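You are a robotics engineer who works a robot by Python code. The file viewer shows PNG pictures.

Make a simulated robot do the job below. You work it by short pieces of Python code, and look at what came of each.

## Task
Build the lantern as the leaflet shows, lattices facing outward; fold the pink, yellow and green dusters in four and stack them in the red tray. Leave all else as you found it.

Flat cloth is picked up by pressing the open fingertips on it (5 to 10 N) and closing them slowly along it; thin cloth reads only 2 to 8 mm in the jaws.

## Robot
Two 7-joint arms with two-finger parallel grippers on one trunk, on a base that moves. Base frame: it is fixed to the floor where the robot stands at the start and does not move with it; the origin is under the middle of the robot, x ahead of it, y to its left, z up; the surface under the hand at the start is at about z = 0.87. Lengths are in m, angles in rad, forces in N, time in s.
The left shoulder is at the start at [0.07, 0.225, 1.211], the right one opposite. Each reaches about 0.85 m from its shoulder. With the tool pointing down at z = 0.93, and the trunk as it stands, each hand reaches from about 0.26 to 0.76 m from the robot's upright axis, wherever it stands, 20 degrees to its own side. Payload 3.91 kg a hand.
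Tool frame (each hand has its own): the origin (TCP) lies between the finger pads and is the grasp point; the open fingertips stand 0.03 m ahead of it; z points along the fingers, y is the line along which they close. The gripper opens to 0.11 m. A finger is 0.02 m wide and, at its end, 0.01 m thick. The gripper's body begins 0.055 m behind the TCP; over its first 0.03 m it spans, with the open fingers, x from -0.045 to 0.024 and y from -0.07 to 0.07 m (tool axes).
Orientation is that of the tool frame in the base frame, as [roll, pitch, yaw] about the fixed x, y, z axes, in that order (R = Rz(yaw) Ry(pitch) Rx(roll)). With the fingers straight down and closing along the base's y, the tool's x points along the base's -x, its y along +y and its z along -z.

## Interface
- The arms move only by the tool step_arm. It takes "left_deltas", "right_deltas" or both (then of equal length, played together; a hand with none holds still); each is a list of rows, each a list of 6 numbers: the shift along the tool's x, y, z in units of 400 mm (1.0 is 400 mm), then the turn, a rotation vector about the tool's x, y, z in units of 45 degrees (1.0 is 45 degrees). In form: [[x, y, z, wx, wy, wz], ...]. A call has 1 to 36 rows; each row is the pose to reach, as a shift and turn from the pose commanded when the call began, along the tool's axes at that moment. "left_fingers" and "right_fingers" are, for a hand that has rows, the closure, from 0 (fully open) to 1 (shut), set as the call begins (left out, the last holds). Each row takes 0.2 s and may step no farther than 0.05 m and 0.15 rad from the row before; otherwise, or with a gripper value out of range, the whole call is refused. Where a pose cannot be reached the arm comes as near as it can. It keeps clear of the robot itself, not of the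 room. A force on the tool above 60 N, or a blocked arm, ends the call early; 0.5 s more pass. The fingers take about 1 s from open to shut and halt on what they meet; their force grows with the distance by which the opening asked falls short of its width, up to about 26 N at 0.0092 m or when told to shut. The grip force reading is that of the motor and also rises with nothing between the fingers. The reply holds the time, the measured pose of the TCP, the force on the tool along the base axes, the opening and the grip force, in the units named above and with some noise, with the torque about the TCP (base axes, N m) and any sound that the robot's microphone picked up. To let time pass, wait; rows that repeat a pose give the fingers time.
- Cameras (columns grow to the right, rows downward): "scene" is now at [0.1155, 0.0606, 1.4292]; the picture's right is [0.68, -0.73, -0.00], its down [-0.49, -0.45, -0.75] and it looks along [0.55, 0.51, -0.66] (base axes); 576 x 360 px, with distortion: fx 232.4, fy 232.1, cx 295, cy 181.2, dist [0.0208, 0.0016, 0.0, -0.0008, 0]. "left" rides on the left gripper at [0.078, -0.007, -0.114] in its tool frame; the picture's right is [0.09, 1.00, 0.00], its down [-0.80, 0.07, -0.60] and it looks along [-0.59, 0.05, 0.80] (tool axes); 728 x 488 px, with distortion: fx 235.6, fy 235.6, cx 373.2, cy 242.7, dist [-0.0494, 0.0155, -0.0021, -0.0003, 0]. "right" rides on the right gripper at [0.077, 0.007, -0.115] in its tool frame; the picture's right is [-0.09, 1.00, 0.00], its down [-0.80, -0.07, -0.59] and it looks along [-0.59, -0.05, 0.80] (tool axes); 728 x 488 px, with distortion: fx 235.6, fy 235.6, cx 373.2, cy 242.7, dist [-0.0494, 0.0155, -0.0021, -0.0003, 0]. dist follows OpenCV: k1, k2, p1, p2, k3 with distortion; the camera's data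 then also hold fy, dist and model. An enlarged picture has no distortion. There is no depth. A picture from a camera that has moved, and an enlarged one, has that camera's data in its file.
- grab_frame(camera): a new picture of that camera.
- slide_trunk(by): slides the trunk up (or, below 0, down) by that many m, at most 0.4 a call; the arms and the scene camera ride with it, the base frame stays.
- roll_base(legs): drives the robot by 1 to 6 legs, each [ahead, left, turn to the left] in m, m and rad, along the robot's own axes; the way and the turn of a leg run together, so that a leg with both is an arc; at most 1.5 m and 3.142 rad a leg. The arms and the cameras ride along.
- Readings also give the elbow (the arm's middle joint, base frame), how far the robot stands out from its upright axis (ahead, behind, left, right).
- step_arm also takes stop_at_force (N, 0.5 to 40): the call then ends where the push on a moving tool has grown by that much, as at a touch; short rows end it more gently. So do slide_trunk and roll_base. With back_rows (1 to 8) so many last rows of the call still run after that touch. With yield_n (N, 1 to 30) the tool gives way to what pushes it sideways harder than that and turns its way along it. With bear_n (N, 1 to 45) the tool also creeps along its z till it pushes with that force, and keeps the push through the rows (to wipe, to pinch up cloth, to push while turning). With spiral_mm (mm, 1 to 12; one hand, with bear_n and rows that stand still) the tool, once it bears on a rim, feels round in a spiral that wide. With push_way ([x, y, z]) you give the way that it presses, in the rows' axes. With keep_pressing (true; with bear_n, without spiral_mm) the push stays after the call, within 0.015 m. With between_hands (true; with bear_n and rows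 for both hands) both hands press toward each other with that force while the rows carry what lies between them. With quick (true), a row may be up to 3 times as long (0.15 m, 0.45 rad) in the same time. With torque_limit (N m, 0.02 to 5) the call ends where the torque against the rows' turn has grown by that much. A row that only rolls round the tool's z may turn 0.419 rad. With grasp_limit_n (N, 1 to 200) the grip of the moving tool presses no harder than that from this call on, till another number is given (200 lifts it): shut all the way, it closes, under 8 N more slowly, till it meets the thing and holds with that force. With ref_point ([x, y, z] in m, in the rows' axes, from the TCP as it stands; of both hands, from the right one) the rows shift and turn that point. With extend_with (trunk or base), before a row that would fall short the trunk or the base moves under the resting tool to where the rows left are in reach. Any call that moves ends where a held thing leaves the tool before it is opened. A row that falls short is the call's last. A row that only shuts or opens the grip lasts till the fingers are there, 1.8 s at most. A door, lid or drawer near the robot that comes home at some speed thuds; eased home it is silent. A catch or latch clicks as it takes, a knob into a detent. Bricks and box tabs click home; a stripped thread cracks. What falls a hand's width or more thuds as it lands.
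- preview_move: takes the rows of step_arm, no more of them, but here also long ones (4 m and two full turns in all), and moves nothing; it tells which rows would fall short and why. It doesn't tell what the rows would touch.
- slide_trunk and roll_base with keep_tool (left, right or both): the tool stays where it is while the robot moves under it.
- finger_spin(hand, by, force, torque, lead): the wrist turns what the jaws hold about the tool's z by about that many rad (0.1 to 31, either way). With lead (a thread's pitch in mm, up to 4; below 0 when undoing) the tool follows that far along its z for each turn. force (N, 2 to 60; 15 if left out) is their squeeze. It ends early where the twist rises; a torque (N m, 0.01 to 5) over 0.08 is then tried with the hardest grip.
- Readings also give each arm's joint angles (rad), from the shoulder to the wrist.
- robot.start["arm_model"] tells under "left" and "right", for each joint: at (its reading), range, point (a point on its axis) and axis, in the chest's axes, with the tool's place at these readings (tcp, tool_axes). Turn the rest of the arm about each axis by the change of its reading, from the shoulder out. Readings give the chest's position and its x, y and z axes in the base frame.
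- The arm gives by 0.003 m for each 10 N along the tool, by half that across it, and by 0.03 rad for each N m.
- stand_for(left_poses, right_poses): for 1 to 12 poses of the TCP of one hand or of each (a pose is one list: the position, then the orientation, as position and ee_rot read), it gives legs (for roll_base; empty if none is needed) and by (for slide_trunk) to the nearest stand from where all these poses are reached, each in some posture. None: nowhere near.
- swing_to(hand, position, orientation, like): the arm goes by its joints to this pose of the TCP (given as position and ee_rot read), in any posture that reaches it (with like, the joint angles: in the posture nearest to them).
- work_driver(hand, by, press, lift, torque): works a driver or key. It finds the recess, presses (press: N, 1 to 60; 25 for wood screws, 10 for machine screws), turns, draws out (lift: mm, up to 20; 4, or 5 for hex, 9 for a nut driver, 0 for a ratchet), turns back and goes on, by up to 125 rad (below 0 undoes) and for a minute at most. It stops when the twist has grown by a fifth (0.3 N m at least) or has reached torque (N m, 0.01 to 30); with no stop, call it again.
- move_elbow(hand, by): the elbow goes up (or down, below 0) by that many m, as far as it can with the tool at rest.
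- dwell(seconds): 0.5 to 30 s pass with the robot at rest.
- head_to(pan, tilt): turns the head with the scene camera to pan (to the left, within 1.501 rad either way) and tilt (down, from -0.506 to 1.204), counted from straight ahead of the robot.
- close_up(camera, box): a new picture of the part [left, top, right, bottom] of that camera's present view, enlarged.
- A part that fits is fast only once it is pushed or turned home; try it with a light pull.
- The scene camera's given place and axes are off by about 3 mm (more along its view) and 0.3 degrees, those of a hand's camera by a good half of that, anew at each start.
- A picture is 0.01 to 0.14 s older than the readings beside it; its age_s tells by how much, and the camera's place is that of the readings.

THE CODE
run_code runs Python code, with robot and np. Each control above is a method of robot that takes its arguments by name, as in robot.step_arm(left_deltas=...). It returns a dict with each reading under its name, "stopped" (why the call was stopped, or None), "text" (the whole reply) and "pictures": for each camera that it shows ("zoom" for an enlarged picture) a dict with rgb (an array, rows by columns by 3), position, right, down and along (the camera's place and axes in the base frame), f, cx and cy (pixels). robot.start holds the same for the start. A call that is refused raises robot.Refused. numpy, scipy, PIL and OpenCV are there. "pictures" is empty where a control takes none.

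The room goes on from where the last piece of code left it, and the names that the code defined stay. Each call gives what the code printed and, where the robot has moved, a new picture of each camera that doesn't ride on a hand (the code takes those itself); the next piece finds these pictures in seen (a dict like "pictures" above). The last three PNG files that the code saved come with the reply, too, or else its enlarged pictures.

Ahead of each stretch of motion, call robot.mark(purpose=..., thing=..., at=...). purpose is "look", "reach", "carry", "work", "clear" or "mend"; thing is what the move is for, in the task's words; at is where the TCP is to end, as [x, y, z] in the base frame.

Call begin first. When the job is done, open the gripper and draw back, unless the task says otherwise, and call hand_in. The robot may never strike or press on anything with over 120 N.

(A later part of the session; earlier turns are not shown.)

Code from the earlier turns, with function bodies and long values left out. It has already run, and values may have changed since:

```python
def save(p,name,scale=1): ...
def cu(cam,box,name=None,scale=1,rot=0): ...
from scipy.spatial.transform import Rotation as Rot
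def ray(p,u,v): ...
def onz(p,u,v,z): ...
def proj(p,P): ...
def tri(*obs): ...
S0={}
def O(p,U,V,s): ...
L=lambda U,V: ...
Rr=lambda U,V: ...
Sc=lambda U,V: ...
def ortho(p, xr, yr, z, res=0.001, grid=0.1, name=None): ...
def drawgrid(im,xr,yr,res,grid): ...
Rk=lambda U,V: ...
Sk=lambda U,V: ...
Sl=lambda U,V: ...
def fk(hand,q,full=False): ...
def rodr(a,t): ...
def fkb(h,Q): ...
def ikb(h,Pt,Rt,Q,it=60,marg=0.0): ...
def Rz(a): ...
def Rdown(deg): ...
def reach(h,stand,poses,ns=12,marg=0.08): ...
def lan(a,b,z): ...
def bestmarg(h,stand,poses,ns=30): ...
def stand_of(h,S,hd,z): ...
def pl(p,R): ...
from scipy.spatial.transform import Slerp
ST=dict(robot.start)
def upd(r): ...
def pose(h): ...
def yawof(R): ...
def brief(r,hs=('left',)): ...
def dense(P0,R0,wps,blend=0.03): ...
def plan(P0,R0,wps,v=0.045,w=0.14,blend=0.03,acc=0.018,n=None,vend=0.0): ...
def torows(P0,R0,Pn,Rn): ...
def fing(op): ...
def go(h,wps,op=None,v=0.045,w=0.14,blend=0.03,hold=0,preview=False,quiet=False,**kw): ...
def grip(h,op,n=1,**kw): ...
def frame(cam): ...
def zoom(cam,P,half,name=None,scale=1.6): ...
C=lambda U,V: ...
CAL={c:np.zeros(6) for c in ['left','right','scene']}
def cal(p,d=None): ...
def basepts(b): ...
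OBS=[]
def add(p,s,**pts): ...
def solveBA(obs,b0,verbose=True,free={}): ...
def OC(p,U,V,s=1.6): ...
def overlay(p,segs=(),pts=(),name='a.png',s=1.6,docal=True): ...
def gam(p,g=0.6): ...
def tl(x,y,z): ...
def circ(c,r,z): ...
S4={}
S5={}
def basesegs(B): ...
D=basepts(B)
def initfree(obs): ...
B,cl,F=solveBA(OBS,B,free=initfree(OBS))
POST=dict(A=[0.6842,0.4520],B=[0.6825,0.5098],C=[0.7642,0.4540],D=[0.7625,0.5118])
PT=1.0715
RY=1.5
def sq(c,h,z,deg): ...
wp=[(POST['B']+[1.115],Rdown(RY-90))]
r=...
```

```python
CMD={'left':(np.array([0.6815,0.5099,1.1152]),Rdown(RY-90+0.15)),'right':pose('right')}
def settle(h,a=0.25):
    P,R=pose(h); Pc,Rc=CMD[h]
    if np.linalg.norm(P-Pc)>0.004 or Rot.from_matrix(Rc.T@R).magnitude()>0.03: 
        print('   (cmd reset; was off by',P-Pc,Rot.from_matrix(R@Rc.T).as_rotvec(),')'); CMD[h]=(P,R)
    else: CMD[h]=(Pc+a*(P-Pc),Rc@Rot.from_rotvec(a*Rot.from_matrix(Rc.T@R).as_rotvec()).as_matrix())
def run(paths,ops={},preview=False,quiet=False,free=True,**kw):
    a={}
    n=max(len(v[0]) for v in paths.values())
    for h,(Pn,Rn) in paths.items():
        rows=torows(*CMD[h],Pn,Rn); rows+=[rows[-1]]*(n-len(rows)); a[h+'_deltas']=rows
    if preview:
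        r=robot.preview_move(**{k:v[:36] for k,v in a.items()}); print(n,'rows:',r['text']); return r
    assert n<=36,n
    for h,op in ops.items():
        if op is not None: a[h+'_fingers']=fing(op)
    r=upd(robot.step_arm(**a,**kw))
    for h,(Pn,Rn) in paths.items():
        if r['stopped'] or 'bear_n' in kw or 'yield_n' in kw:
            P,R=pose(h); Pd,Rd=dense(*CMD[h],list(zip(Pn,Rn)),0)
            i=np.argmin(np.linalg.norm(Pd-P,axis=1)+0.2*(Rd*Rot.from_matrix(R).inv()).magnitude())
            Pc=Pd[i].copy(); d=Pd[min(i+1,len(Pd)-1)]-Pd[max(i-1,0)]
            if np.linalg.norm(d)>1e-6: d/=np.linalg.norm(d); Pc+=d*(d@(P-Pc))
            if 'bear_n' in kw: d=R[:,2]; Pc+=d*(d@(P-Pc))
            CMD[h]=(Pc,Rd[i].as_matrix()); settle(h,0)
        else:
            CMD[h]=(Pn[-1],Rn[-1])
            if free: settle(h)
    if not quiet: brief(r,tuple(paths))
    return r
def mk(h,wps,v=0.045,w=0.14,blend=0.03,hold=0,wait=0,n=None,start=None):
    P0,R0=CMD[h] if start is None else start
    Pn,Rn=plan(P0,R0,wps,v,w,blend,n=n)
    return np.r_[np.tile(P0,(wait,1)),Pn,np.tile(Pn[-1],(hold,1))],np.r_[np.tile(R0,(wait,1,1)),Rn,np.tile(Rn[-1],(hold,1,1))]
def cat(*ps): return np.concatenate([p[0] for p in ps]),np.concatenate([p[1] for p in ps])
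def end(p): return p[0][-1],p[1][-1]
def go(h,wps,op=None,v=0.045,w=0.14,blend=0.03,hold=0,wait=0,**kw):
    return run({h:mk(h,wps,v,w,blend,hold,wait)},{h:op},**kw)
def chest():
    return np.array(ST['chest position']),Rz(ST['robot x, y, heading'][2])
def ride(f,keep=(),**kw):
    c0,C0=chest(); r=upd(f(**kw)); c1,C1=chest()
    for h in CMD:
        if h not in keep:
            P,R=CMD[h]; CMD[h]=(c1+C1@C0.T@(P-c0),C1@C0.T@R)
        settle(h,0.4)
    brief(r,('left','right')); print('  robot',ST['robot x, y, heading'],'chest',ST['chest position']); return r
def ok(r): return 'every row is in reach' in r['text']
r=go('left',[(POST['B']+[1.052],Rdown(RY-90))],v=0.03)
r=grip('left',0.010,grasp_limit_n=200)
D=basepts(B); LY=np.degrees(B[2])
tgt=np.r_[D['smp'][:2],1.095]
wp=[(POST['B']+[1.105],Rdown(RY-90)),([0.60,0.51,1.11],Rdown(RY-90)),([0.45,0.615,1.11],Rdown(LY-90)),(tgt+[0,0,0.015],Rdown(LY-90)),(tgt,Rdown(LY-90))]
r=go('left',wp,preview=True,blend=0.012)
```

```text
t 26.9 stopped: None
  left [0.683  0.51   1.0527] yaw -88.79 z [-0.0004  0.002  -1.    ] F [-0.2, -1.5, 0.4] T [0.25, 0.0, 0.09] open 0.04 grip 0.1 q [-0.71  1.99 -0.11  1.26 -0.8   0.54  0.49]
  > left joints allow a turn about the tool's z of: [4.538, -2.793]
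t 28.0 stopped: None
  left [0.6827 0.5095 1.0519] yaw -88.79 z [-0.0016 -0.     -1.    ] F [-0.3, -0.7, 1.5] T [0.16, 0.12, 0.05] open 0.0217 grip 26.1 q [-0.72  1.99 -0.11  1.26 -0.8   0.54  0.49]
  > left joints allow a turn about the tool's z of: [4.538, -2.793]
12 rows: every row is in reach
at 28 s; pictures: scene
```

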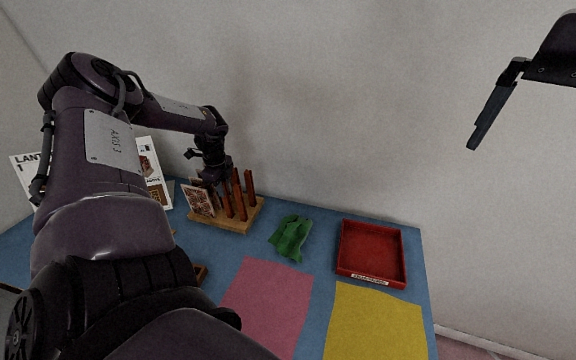

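```python
def plan(P0,R0,wps,v=0.045,w=0.14,blend=0.03,acc=0.018,n=None):
    Pd,Rd=dense(P0,R0,wps,blend)
    Ps=[np.array(P0,float)]+[np.array(x[0],float) for x in wps]; Rs=[R0]+[x[1] for x in wps]; vl=[]
    for i,x in enumerate(wps):
        m=max(1,int(np.ceil(max(np.linalg.norm(Ps[i+1]-Ps[i]),Rot.from_matrix(Rs[i].T@Rs[i+1]).magnitude()/3)/0.001)))
        vl+=[(x[2] if len(x)>2 else v)]*m
    vl=np.array(vl)[:len(Pd)-1]
    if len(vl)<len(Pd)-1: vl=np.r_[vl,[vl[-1]]*(len(Pd)-1-len(vl))]
    ds=np.maximum(np.linalg.norm(np.diff(Pd,axis=0),axis=1),(Rd[:-1].inv()*Rd[1:]).magnitude()*0.045/w)+1e-9
    sp=vl.copy(); sp[0]=min(sp[0],0.004); sp[-1]=min(sp[-1],0.004)
    for i in range(1,len(sp)): sp[i]=min(sp[i],np.sqrt(sp[i-1]**2+2*acc*ds[i]))
    for i in range(len(sp)-2,-1,-1): sp[i]=min(sp[i],np.sqrt(sp[i+1]**2+2*acc*ds[i]))
    T=np.r_[0,np.cumsum(ds/sp)]
    N=max(1,int(np.ceil(T[-1]))) if n is None else n
    idx=np.interp(np.arange(1,N+1)*T[-1]/N,T,np.arange(len(T)))
    Pn=np.stack([np.interp(idx,np.arange(len(T)),Pd[:,j]) for j in range(3)],1)
    Rn=Slerp(np.arange(len(T)),Rd)(np.clip(idx,0,len(T)-1)).as_matrix()
    return Pn,Rn
robot.mark(purpose='carry',thing='post',at=list(np.r_[D['smp'][:2],1.055]))
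r=go('left',[(POST['B']+[1.10],Rdown(RY-90))],v=0.02)
P,R=pose('left')
def postsegs(P,R,zb,zt=-0.0195,h=0.011,off=(0,0)):
    T=lambda x,y,z:P+R@np.array([x+off[0],y+off[1],z]); c=[(-h,-h),(-h,h),(h,h),(h,-h),(-h,-h)]
    return [[T(x,y,zb) for x,y in c],[T(x,y,zt) for x,y in c]]
S7={}
S7['s']=zoom('scene',[POST['B']+[0.92]],48); overlay(gam(S7['s']),postsegs(P,R,0.175),[],'a.png',2)
S7['l']=zoom('left',[POST['B']+[0.92],POST['B']+[1.08]],60); overlay(gam(S7['l']),postsegs(P,R,0.175),[],'b.png')
S7['r']=zoom('right',[POST['B']+[0.92]],60); overlay(gam(S7['r']),postsegs(P,R,0.175),[],'c.png');
```

```text
t 29.3 stopped: None
  left [0.6819 0.509  1.1006] yaw -88.79 z [-0.0016  0.002  -1.    ] F [-0.3, 1.1, -0.2] T [0.04, 0.06, -0.02] open 0.0217 grip 25.8 q [-0.51  2.03 -0.21  1.3  -0.9   0.57  0.45]
  > left joints allow a turn about the tool's z of: [4.363, -2.793]
at 29 s; pictures: scene, a.png, b.png, c.png
```

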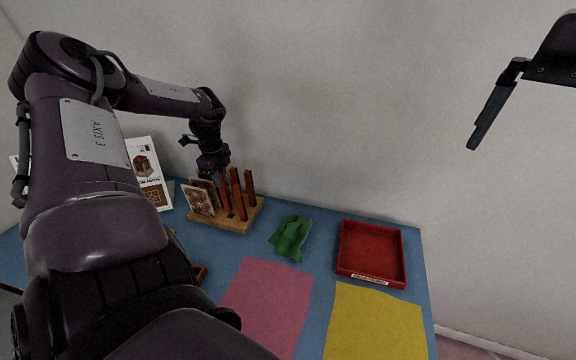

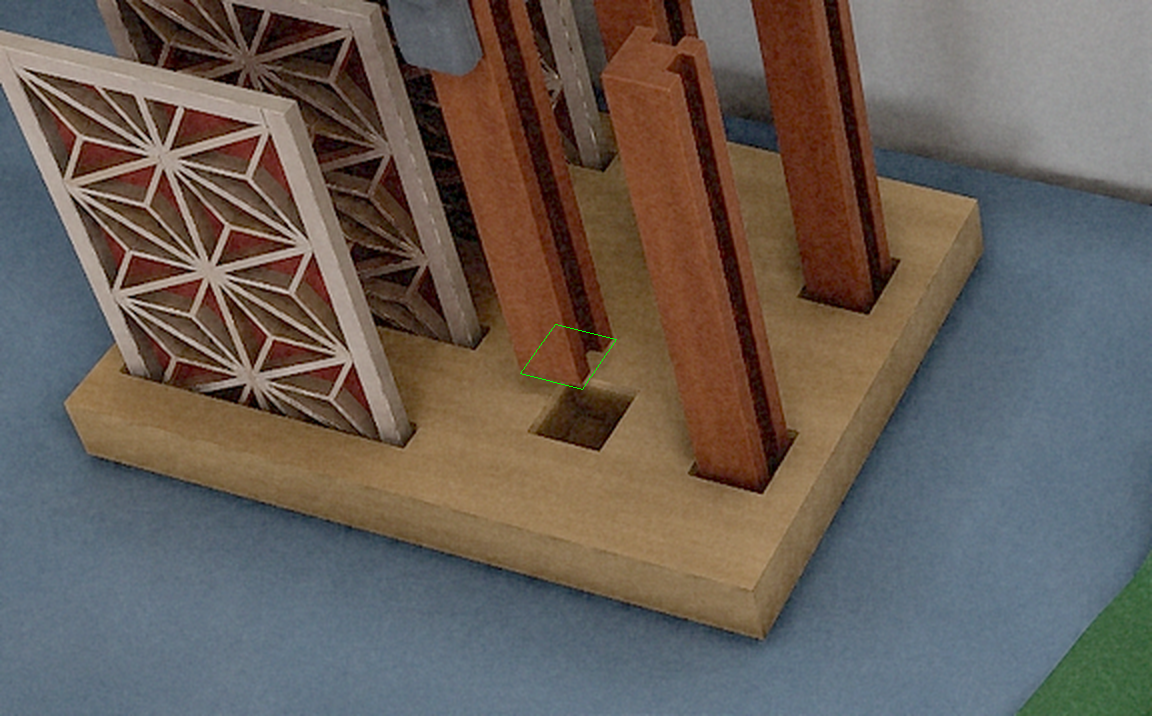

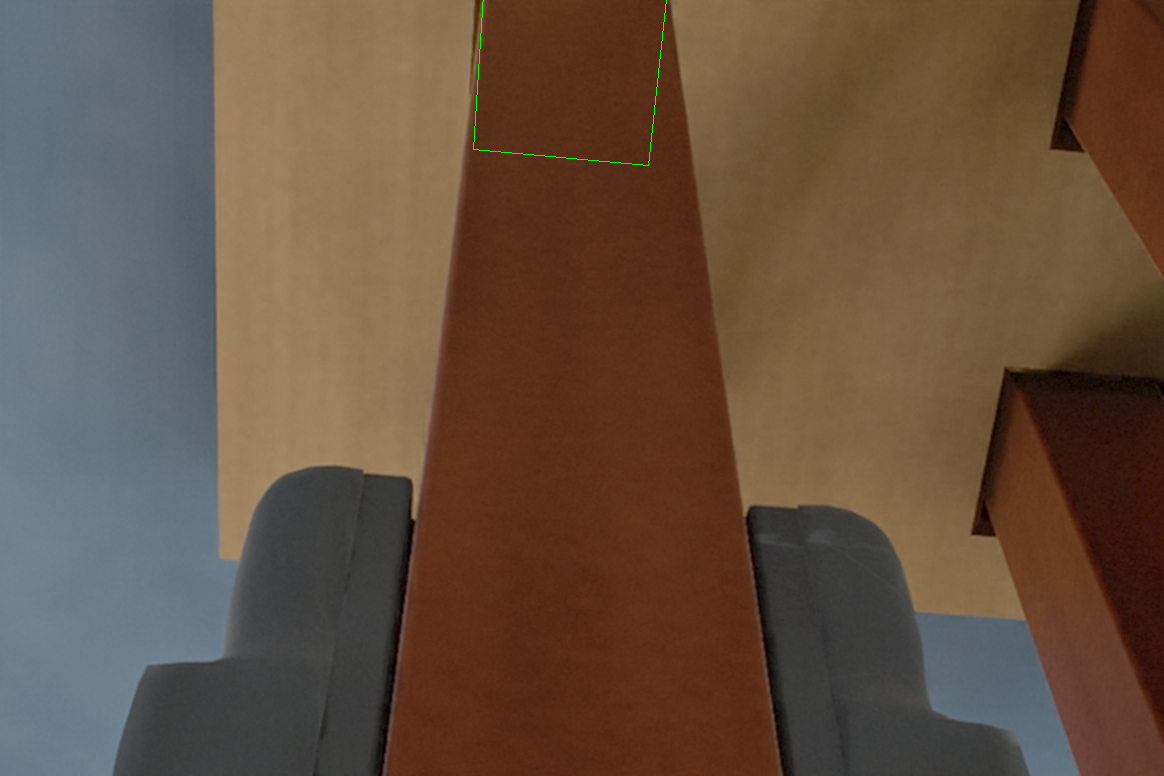

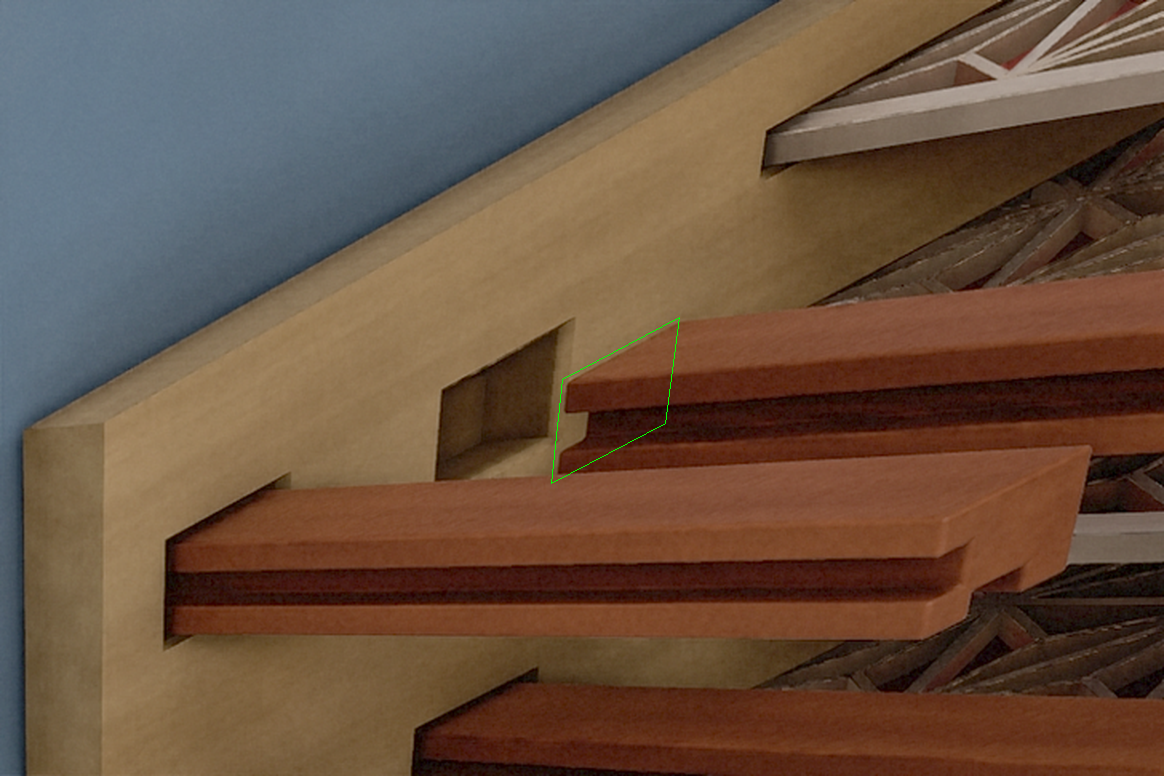

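```python
PB=0.174
tgt=np.r_[D['smp'][:2],1.087]
wp=[([0.61,0.51,1.11],Rdown(RY-90)),([0.45,0.615,1.11],Rdown(LY-90)),(tgt+[0.02,0.002,0.02],Rdown(LY-90)),(tgt,Rdown(LY-90),0.02)]
r=go('left',wp,preview=True,blend=0.02)
def lookpost(name):
    P,R=pose('left')
    p=zoom('left',[P+R@np.array([0,0,PB])],60); overlay(gam(p),basesegs(B)+postsegs(P,R,PB)[:1],[],name); return p
if ok(r):
    r=go('left',wp,blend=0.02,hold=1)
    S8={}; S8['l']=lookpost('a.png')
```

```text
12 rows: every row is in reach
t 32.8 stopped: None
  left [0.3185 0.5968 1.0864] yaw -84.72 z [-0.0018  0.0018 -1.    ] F [0.9, 0.1, 1.4] T [0.22, 0.17, 0.11] open 0.0217 grip 26.0 q [ 0.43  2.5  -1.8   2.06 -0.3   0.35  0.21]
  > left joints allow a turn about the tool's z of: [3.665, -2.967]
at 33 s; pictures: scene, a.png
```

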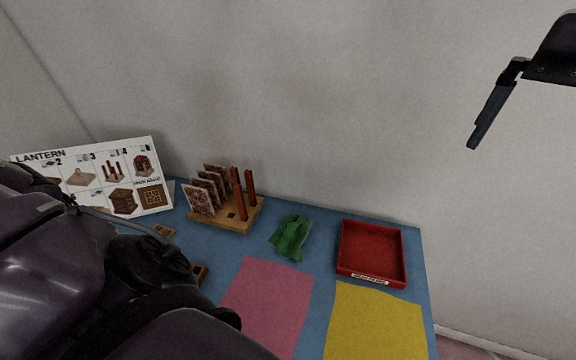

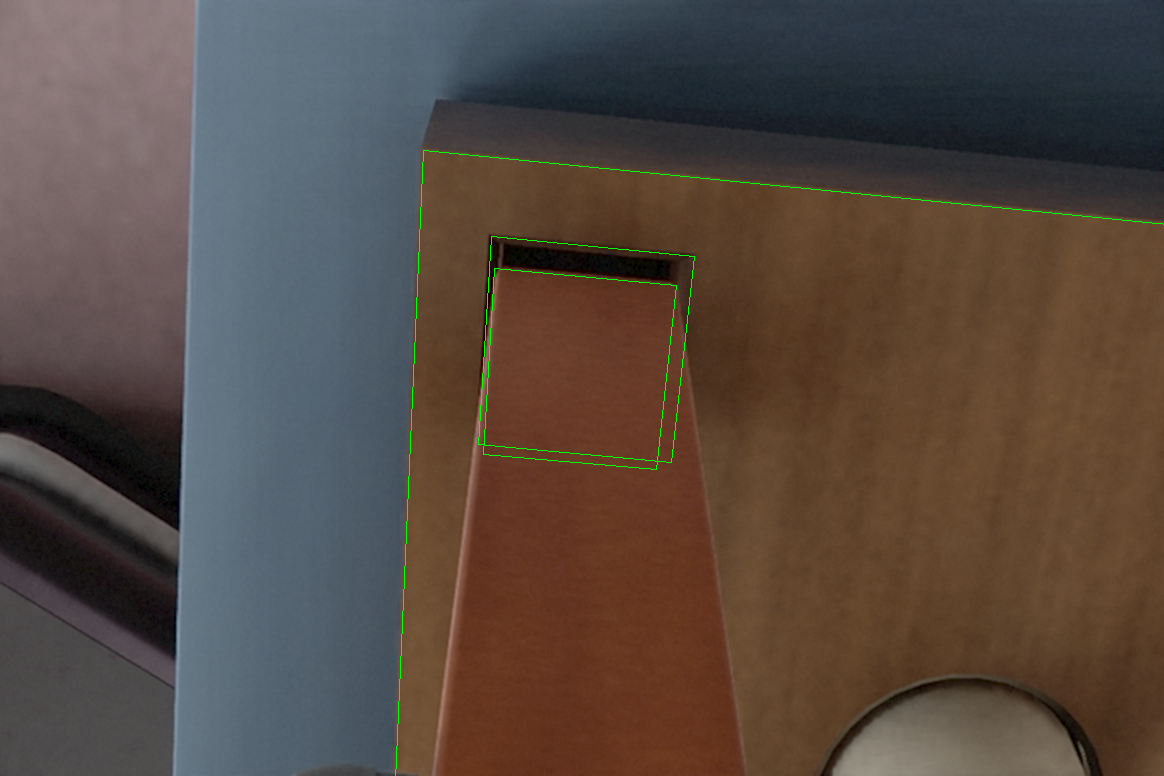

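```python
def foot(): 
    P,R=pose('left'); return P+R@np.array([0,0,PB])
print(D['smp'],foot(),CMD['left'][0])
Pc,Rc=CMD['left']; d=(D['smp']-foot()); d[2]=0; d[0]-=0.0002
r=go('left',[(Pc+d*0.8+[0,0,-0.005],Rc),(Pc+d*0.8+[0,0,-0.040],Rc)],v=0.005,blend=0,stop_at_force=8)
print('foot',foot())
p=lookpost('a.png')
```

```text
[0.3189 0.5977 0.9051] [0.3182 0.5971 0.9124] [0.3188 0.5974 1.0868]
t 35.3 stopped: stopped in row 9 (left hand): the force on the tool changed by as much as was asked; the commanded pose now lies on the row's line, as far along as the tool got
  left [0.3191 0.598  1.0537] yaw -84.72 z [-0.0014 -0.0021 -1.    ] F [0.2, -1.1, 1.2] T [0.12, -0.03, 0.15] open 0.0215 grip 26.1 q [ 0.46  2.4  -1.85  2.01 -0.27  0.3   0.22]
  > left joints allow a turn about the tool's z of: [3.665, -3.142]
  > stopped in row 9 (left hand): the force on the tool changed by as much as was asked; the commanded pose now lies on the row's line, as far along as the tool got
foot [0.3189 0.5976 0.8797]
at 35 s; pictures: scene, a.png
```

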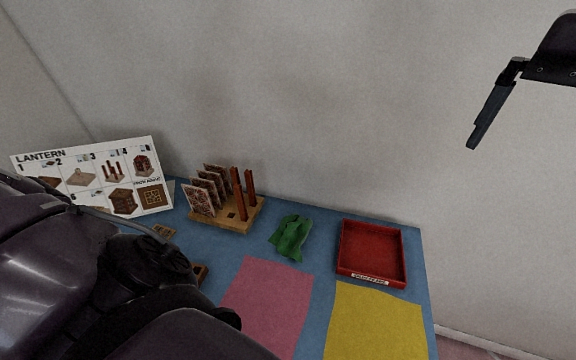

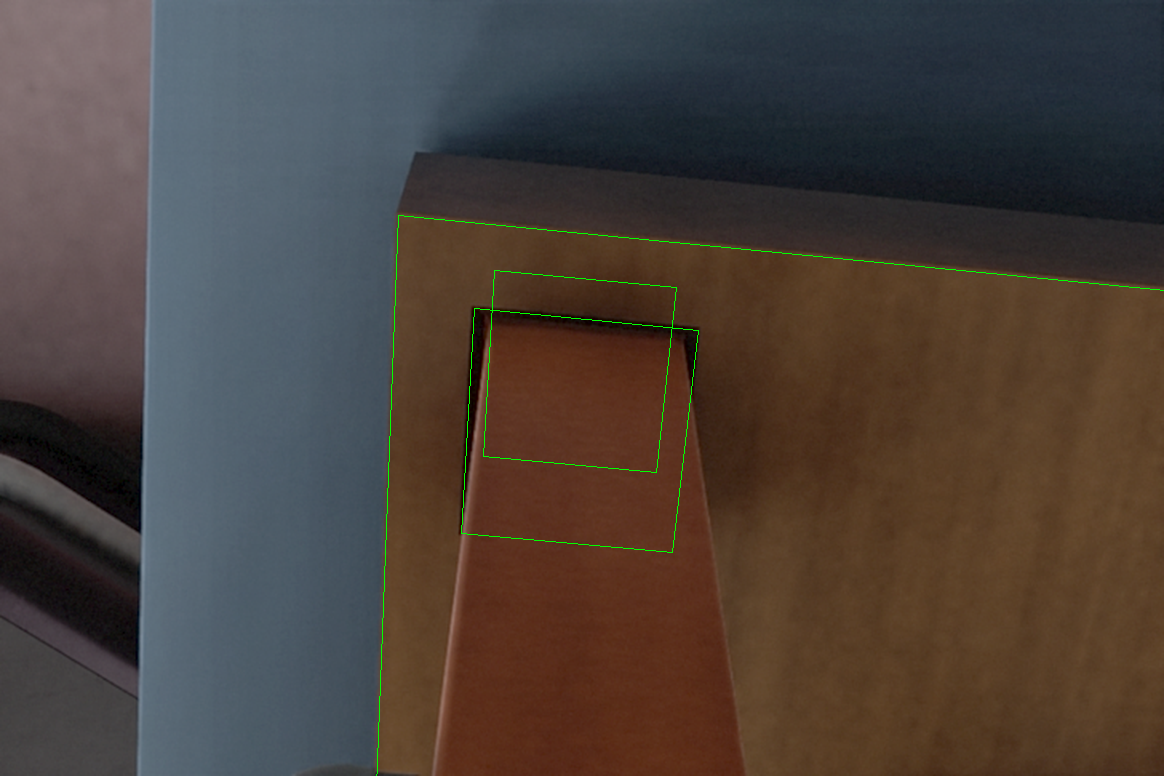

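```python
robot.mark(purpose='work',thing='post',at=list(pose('left')[0]))
Pc,Rc=CMD['left']
r=go('left',[(Pc+[0,0,-0.010],Rc)],v=0.0025,blend=0,stop_at_force=22)
print('foot',foot())
P,R=pose('left')
p=zoom('left',[P],60); overlay(gam(p),postsegs(P,R,PB),[],'a.png');
```

```text
t 37.0 stopped: stopped in row 5 (left hand): the force on the tool changed by as much as was asked; the commanded pose now lies on the row's line, as far along as the tool got
  left [0.3188 0.5982 1.0534] yaw -84.60 z [ 0.0016  0.0001 -1.    ] F [-0.7, -0.5, 1.2] T [0.06, -0.15, 0.15] open 0.0217 grip 26.0 q [ 0.46  2.4  -1.86  2.01 -0.26  0.3   0.22]
  > left joints allow a turn about the tool's z of: [3.665, -3.142]
  > stopped in row 5 (left hand): the force on the tool changed by as much as was asked; the commanded pose now lies on the row's line, as far along as the tool got
foot [0.3191 0.5982 0.8794]
at 37 s; pictures: scene, a.png
```

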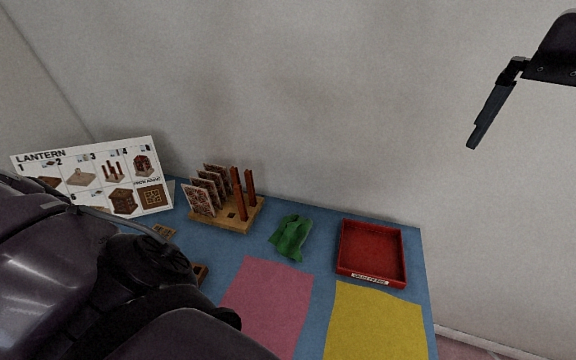

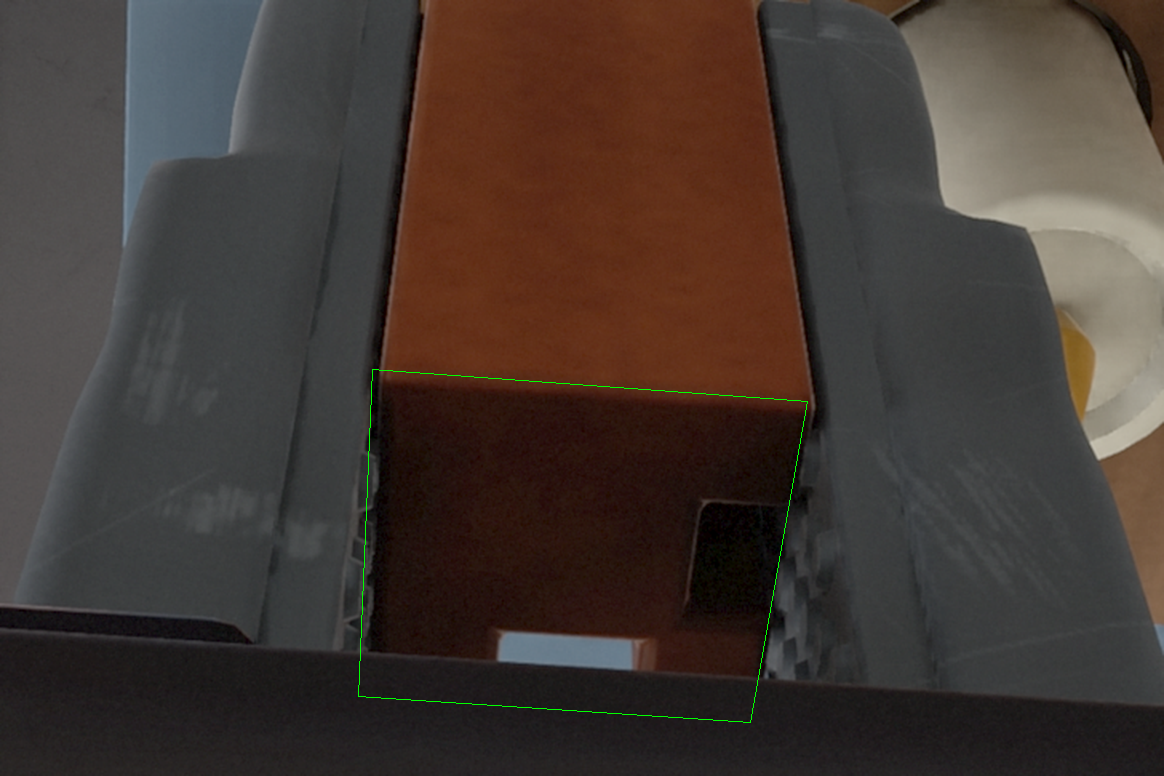

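```python
def release_to(wps,op,h='left',up=1.125,wait=3,blend=0.015,preview=False,**kw):
    Pc,Rc=CMD[h]
    return go(h,[([Pc[0],Pc[1],up],Rc,0.03)]+wps,op=op,wait=wait,blend=blend,preview=preview,**kw)
robot.mark(purpose='reach',thing='post',at=POST['A']+[1.052])
wp=[(POST['A']+[1.125],Rdown(RY-90)),(POST['A']+[1.052],Rdown(RY-90),0.025)]
r=release_to(wp,0.04,preview=True)
if ok(r):
    r=release_to(wp,0.04)
    P,R=pose('left')
    p=zoom('left',[P,P+[0,0,-0.05]],80); overlay(gam(p),[sq(POST['A'],0.011,PT,RY)],[],'a.png')
    p=frame('left'); save(p,'b.png',1.5)
```

```text
19 rows: every row is in reach
t 41.5 stopped: None
  left [0.684  0.4516 1.0519] yaw -88.33 z [-0.0003 -0.004  -1.    ] F [0.6, 0.4, 2.4] T [0.04, 0.13, 0.07] open 0.0397 grip 0.1 q [-0.72  2.18 -0.24  1.44 -0.55  0.56  0.8 ]
  > left joints allow a turn about the tool's z of: [4.363, -2.618]
at 42 s; pictures: scene, a.png, b.png
```

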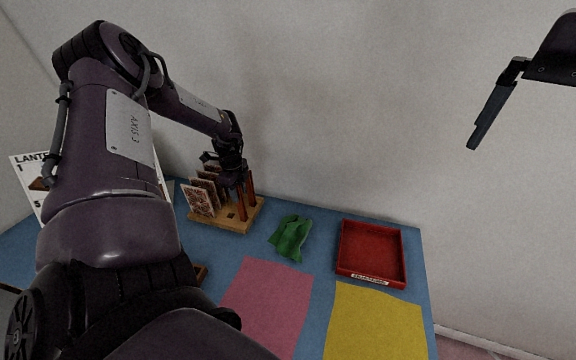

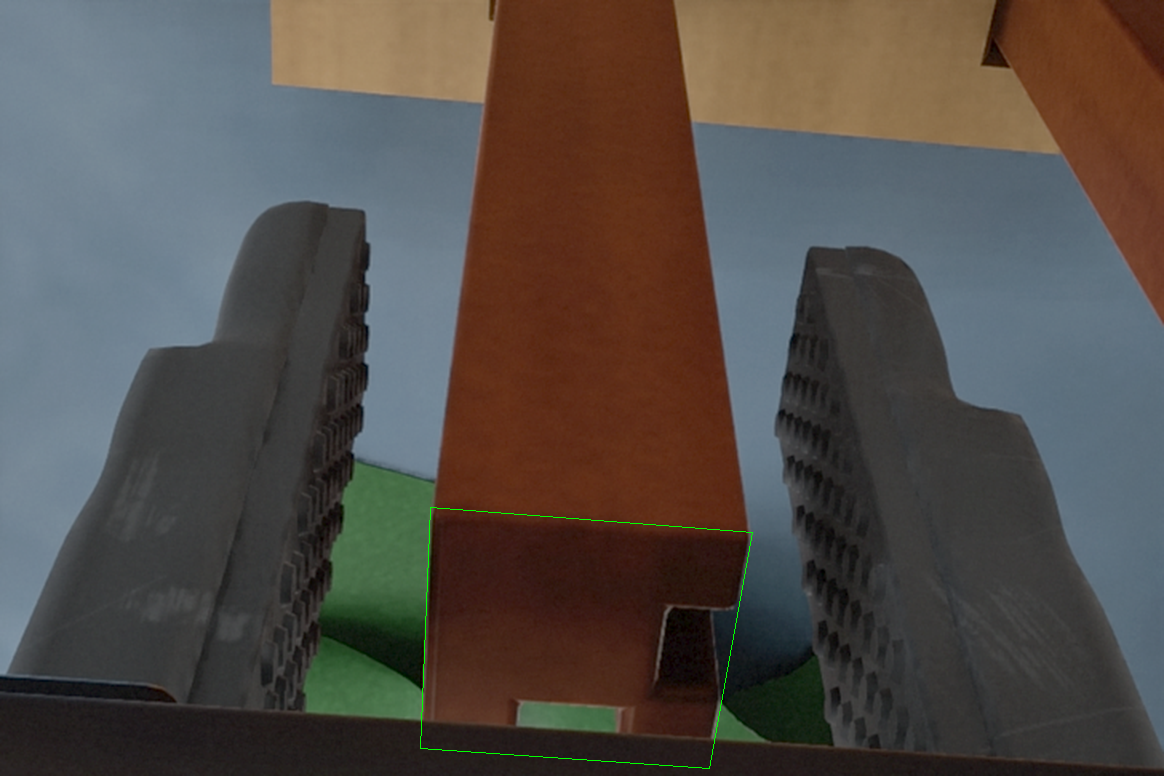

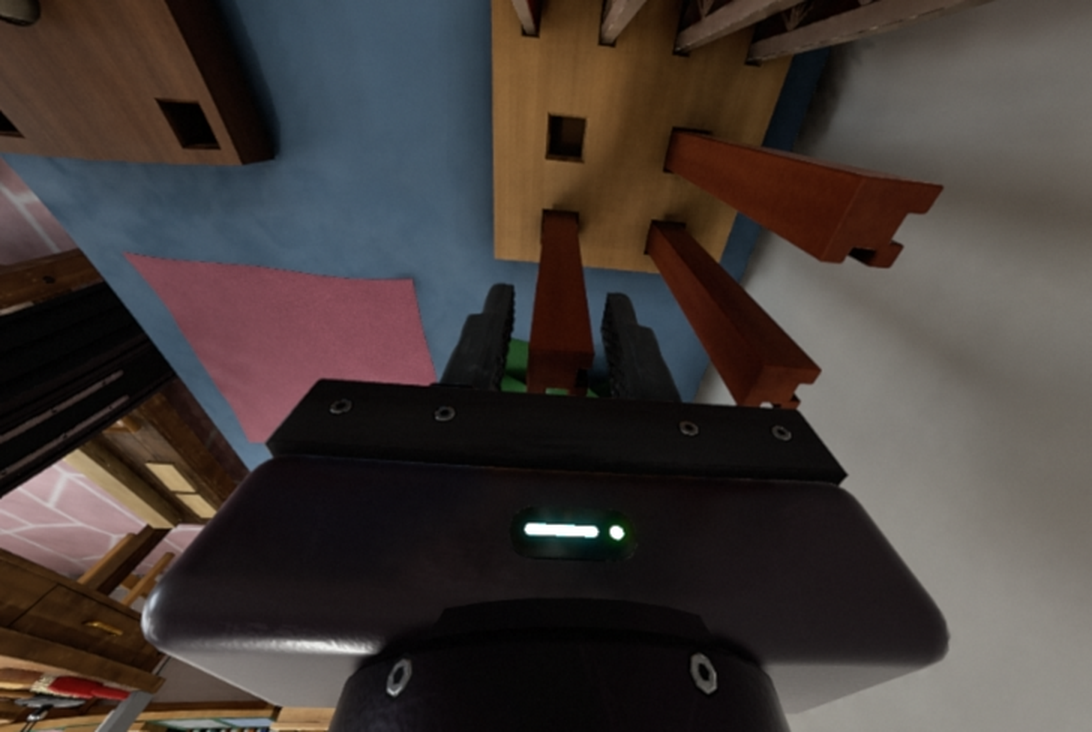

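```python
r=grip('left',0.010)
tgt=np.r_[D['smm'][:2],1.087]
robot.mark(purpose='carry',thing='post',at=list(np.r_[tgt[:2],1.054]))
wp=[(POST['A']+[1.105],Rdown(RY-90),0.025),(tgt+[0.03,0.002,0.018],Rdown(LY)),(tgt,Rdown(LY),0.02)]
r=go('left',wp,preview=True,blend=0.015)
if ok(r):
    r=go('left',wp,blend=0.015,hold=1)
    S8['l2']=lookpost('a.png'); print(D['smm'],foot(),CMD['left'][0])
```

```text
t 43.0 stopped: None
  left [0.6844 0.4516 1.0518] yaw -88.33 z [-0.0015 -0.004  -1.    ] F [0.0, 0.8, 1.7] T [-0.05, 0.09, -0.04] open 0.0217 grip 25.8 q [-0.73  2.18 -0.23  1.43 -0.55  0.56  0.8 ]
  > left joints allow a turn about the tool's z of: [4.363, -2.618]
17 rows: left hand would fall short: row 15, 16, 17 (row 15: joint 2 at its end (1 is at the shoulder); short by 0.005 m and 0.017 rad; another posture of the arm reaches the last pose; with extend_with the robot looks for a place from which the rows are in reach)
at 43 s; pictures: scene
```

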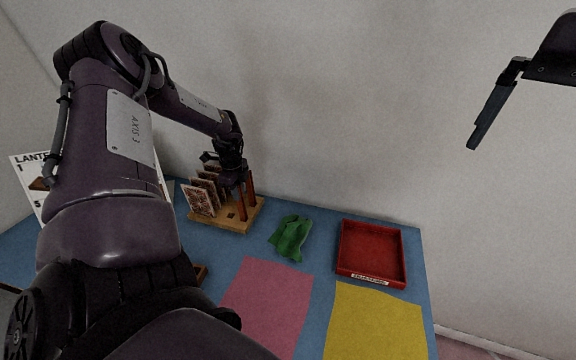

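```python
print(ST['trunk travel left (down, up)'])
dz=np.array([0,0,0.052])
wp=[(tgt+[0.03,0.002,0.018],Rdown(LY)),(tgt,Rdown(LY),0.02)]
r=go('left',[(w[0]-dz,)+tuple(w[1:]) for w in wp+[(tgt-[0,0,0.035],Rdown(LY))]],preview=True,blend=0.015)
if ok(r):
    ride(robot.slide_trunk,by=0.052)
    r=go('left',wp,blend=0.015,hold=1)
    S8['l2']=lookpost('a.png'); print(D['smm'],foot(),CMD['left'][0])
```

```text
[-0.886, 0.054]
17 rows: every row is in reach
t 44.3 stopped: None
  left [0.6846 0.452  1.1033] yaw -88.33 z [-0.0015 -0.004  -1.    ] F [0.9, 1.2, 1.7] T [-0.03, 0.07, 0.12] open 0.0217 grip 25.9 q [-0.73  2.19 -0.24  1.44 -0.53  0.56  0.81]
  right [ 0.4828 -0.1015  1.5266] yaw -23.98 z [-0.0033 -0.0025 -1.    ] F [-1.2, -0.1, -0.4] T [-0.01, -0.12, 0.0] open 0.1099 grip 0.0 q [ 2.82 -0.17 -2.34  1.25 -1.34  1.44  2.62]
  robot [0.0756, 0.0709, -0.416] chest [0.0774, 0.0704, 1.4424]
t 48.5 stopped: None
  left [0.3286 0.4825 1.0862] yaw 4.90 z [ 0.004  -0.0001 -1.    ] F [-0.9, 0.2, -0.4] T [0.16, -0.08, 0.22] open 0.0217 grip 26.0 q [ 0.27  2.36 -1.69  2.33 -0.18  0.    1.98]
  > left joints allow a turn about the tool's z of: [5.236, -1.047]
[0.3294 0.4815 0.9051] [0.3293 0.4825 0.9122] [0.3292 0.4817 1.0868]
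at 48 s; pictures: scene, a.png
```

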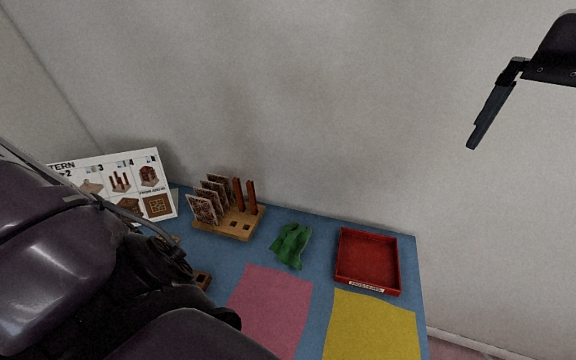

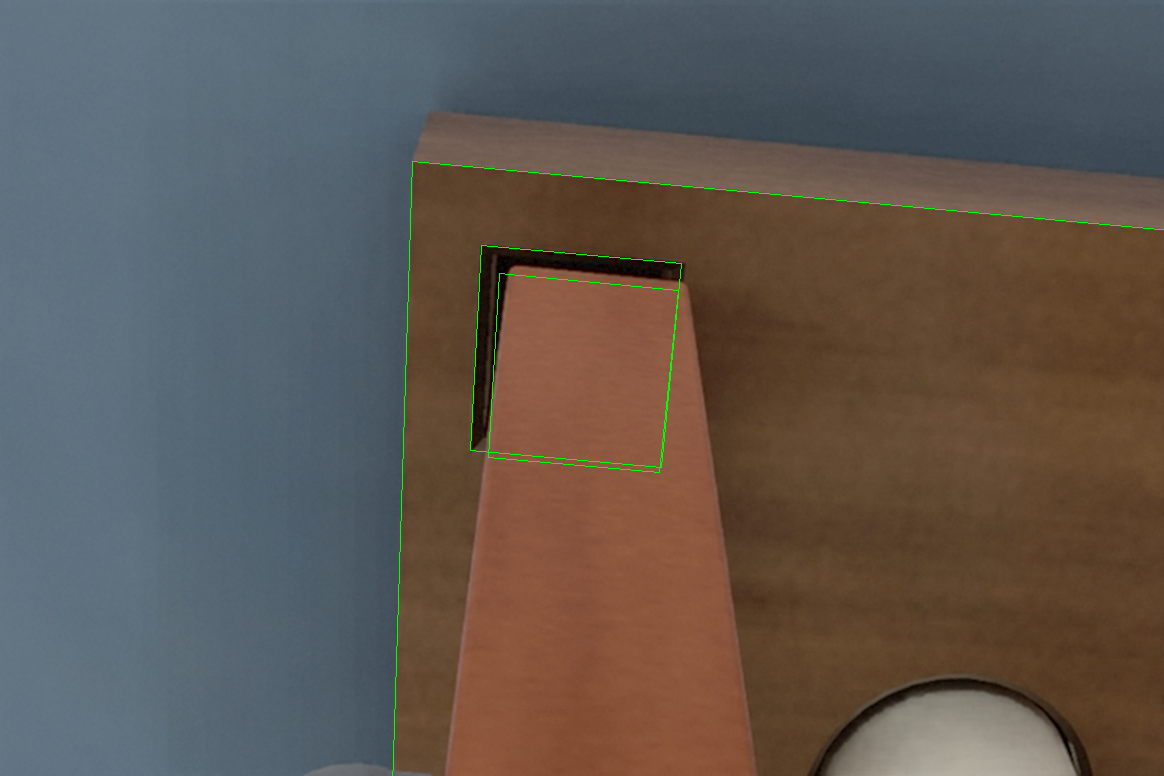

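```python
def insert_post(p,lu,ru,key,ds=(0,0)):
    P,R=pose('left'); zf=foot()[2]
    a=onz(*OC(p,*lu),zf); b=onz(*OC(p,*ru),zf)
    c=(a+b)/2-0.011*R[:,0]; d=D[key]+np.r_[ds,0]-c; d[2]=0
    print('width',np.linalg.norm(a-b),'correction',d)
    Pc,Rc=CMD['left']
    r=go('left',[(Pc+d+[0,0,-0.004],Rc),(Pc+d+[0,0,-0.042],Rc)],v=0.005,blend=0,stop_at_force=14)
    print('foot z',foot()[2])
    return lookpost('a.png')
p=insert_post(S8['l2'],(508,265),(688,282),'smm')
```

```text
width 0.02201213941190802 correction [ 0.0012 -0.0019  0.    ]
t 50.8 stopped: stopped in row 9 (left hand): the force on the tool changed by as much as was asked; the commanded pose now lies on the row's line, as far along as the tool got
  left [0.3305 0.4809 1.0531] yaw 4.90 z [ 0.002  -0.0002 -1.    ] F [-1.2, 0.2, 0.8] T [0.01, -0.11, 0.05] open 0.0217 grip 25.8 q [ 0.29  2.22 -1.72  2.26 -0.16 -0.06  1.99]
  > left joints allow a turn about the tool's z of: [5.236, -1.047]
  > stopped in row 9 (left hand): the force on the tool changed by as much as was asked; the commanded pose now lies on the row's line, as far along as the tool got
foot z 0.8791003624358604
at 51 s; pictures: scene, a.png
```

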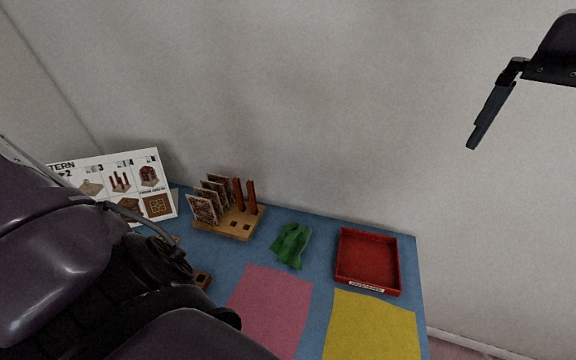

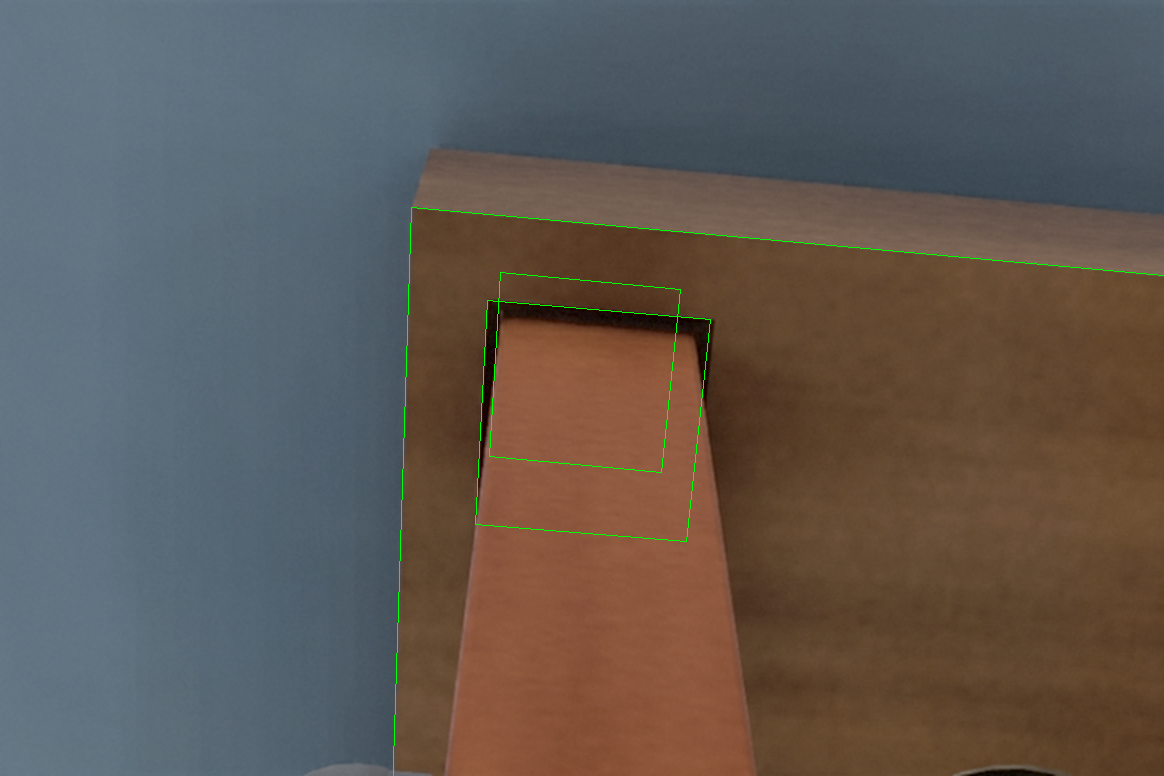

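```python
robot.mark(purpose='reach',thing='post',at=POST['C']+[1.052])
Pc,Rc=CMD['left']
wp=[(Pc-0.045*Rc[:,0]+[0,0,0.012],Rc,0.03),([0.70,0.4523,1.065],Rdown(RY)),(POST['C']+[1.052],Rdown(RY),0.025)]
r=go('left',wp,wait=3,blend=0.02,preview=True)
if ok(r):
    r=go('left',wp,wait=3,blend=0.02,op=0.04)
    P,R=pose('left')
    p=zoom('left',[P,P+[0,0,-0.05]],80); overlay(gam(p),[sq(POST['C'],0.011,PT,RY)],[],'a.png')
```

```text
17 rows: every row is in reach
t 55.2 stopped: None
  left [0.7665 0.4561 1.0522] yaw 1.52 z [-0.      0.0004 -1.    ] F [-0.6, 0.1, -0.3] T [0.25, 0.05, 0.0] open 0.0397 grip 0.0 q [ 1.2   0.85 -0.84  0.08 -1.34 -0.45  1.1 ]
  > left joints allow a turn about the tool's z of: [4.014, -1.92]
at 55 s; pictures: scene, a.png
```

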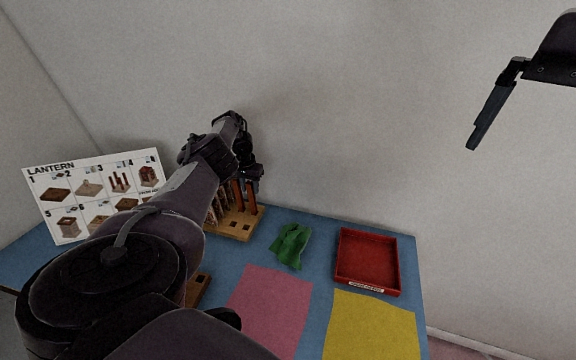

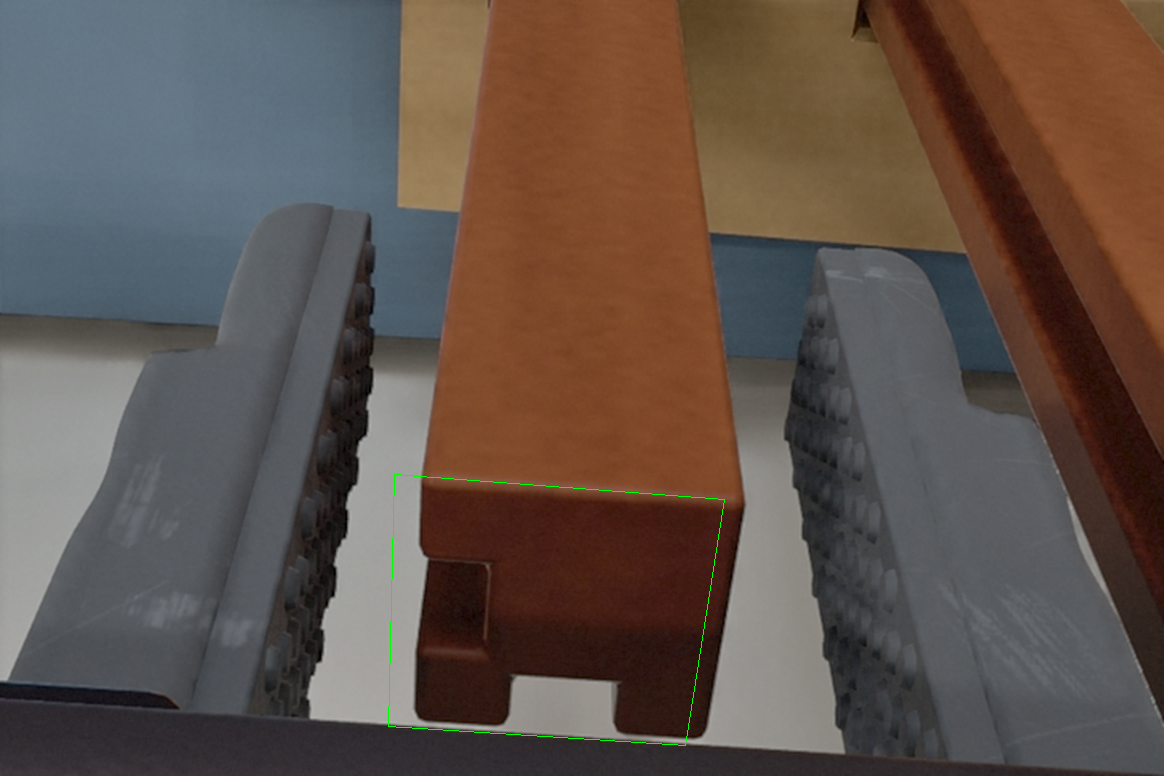

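```python
r=grip('left',0.010); print(CMD['left'][0],ST['chest position'])
P,R=pose('left'); offC=R.T@(np.array([0.7642,0.4555,P[2]])-P); print(offC)
Rt=Rdown(LY-180); tgt=np.r_[D['spm'][:2],1.087]-Rt@offC
robot.mark(purpose='carry',thing='post',at=list(np.r_[tgt[:2],1.054]))
Pc,Rc=CMD['left']
wp=[(Pc+[0,0,0.05],Rc,0.02),([0.69,0.455,1.105],Rdown(-25)),([0.58,0.47,1.105],Rdown(-100)),(tgt+[0.015,0,0.015],Rt),(tgt,Rt,0.02)]
r=go('left',wp,preview=True,blend=0.015)
```

```text
t 56.2 stopped: None
  left [0.7675 0.456  1.0515] yaw 1.52 z [-0.0019 -0.0036 -1.    ] F [0.2, 1.1, 1.1] T [0.02, 0.33, 0.01] open 0.0215 grip 25.8 q [ 1.2   0.85 -0.76  0.07 -1.33 -0.52  1.07]
  > left joints allow a turn about the tool's z of: [4.014, -1.92]
[0.7648 0.4545 1.0521] [0.0772, 0.0706, 1.4422]
[ 0.0033 -0.0004  0.    ]
27 rows: every row is in reach
at 56 s; pictures: scene
```

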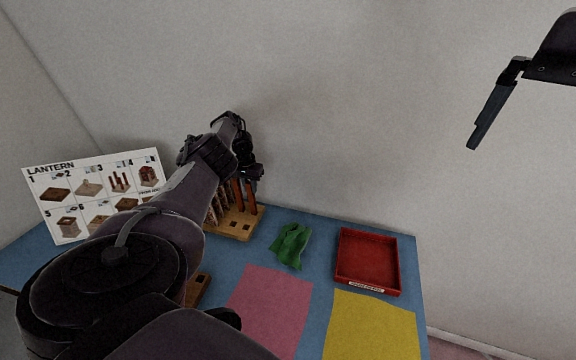

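```python
r=go('left',wp,blend=0.015,hold=1)
S8['l3']=lookpost('a.png'); print(D['spm'],foot(),CMD['left'][0])
p=frame('left'); save(p,'b.png',1.5)
```

```text
t 61.9 stopped: None
  left [0.441  0.4912 1.0865] yaw -174.61 z [-0.0021  0.0014 -1.    ] F [-0.8, 0.0, 0.6] T [0.18, -0.17, 0.08] open 0.0215 grip 26.0 q [ 0.86  2.17 -1.59  2.08 -0.85  0.04 -1.13]
  > left joints allow a turn about the tool's z of: [1.92, -4.363]
[0.4455 0.492  0.9051] [0.4406 0.4914 0.9125] [0.442  0.4913 1.0869]
at 62 s; pictures: scene, a.png, b.png
```

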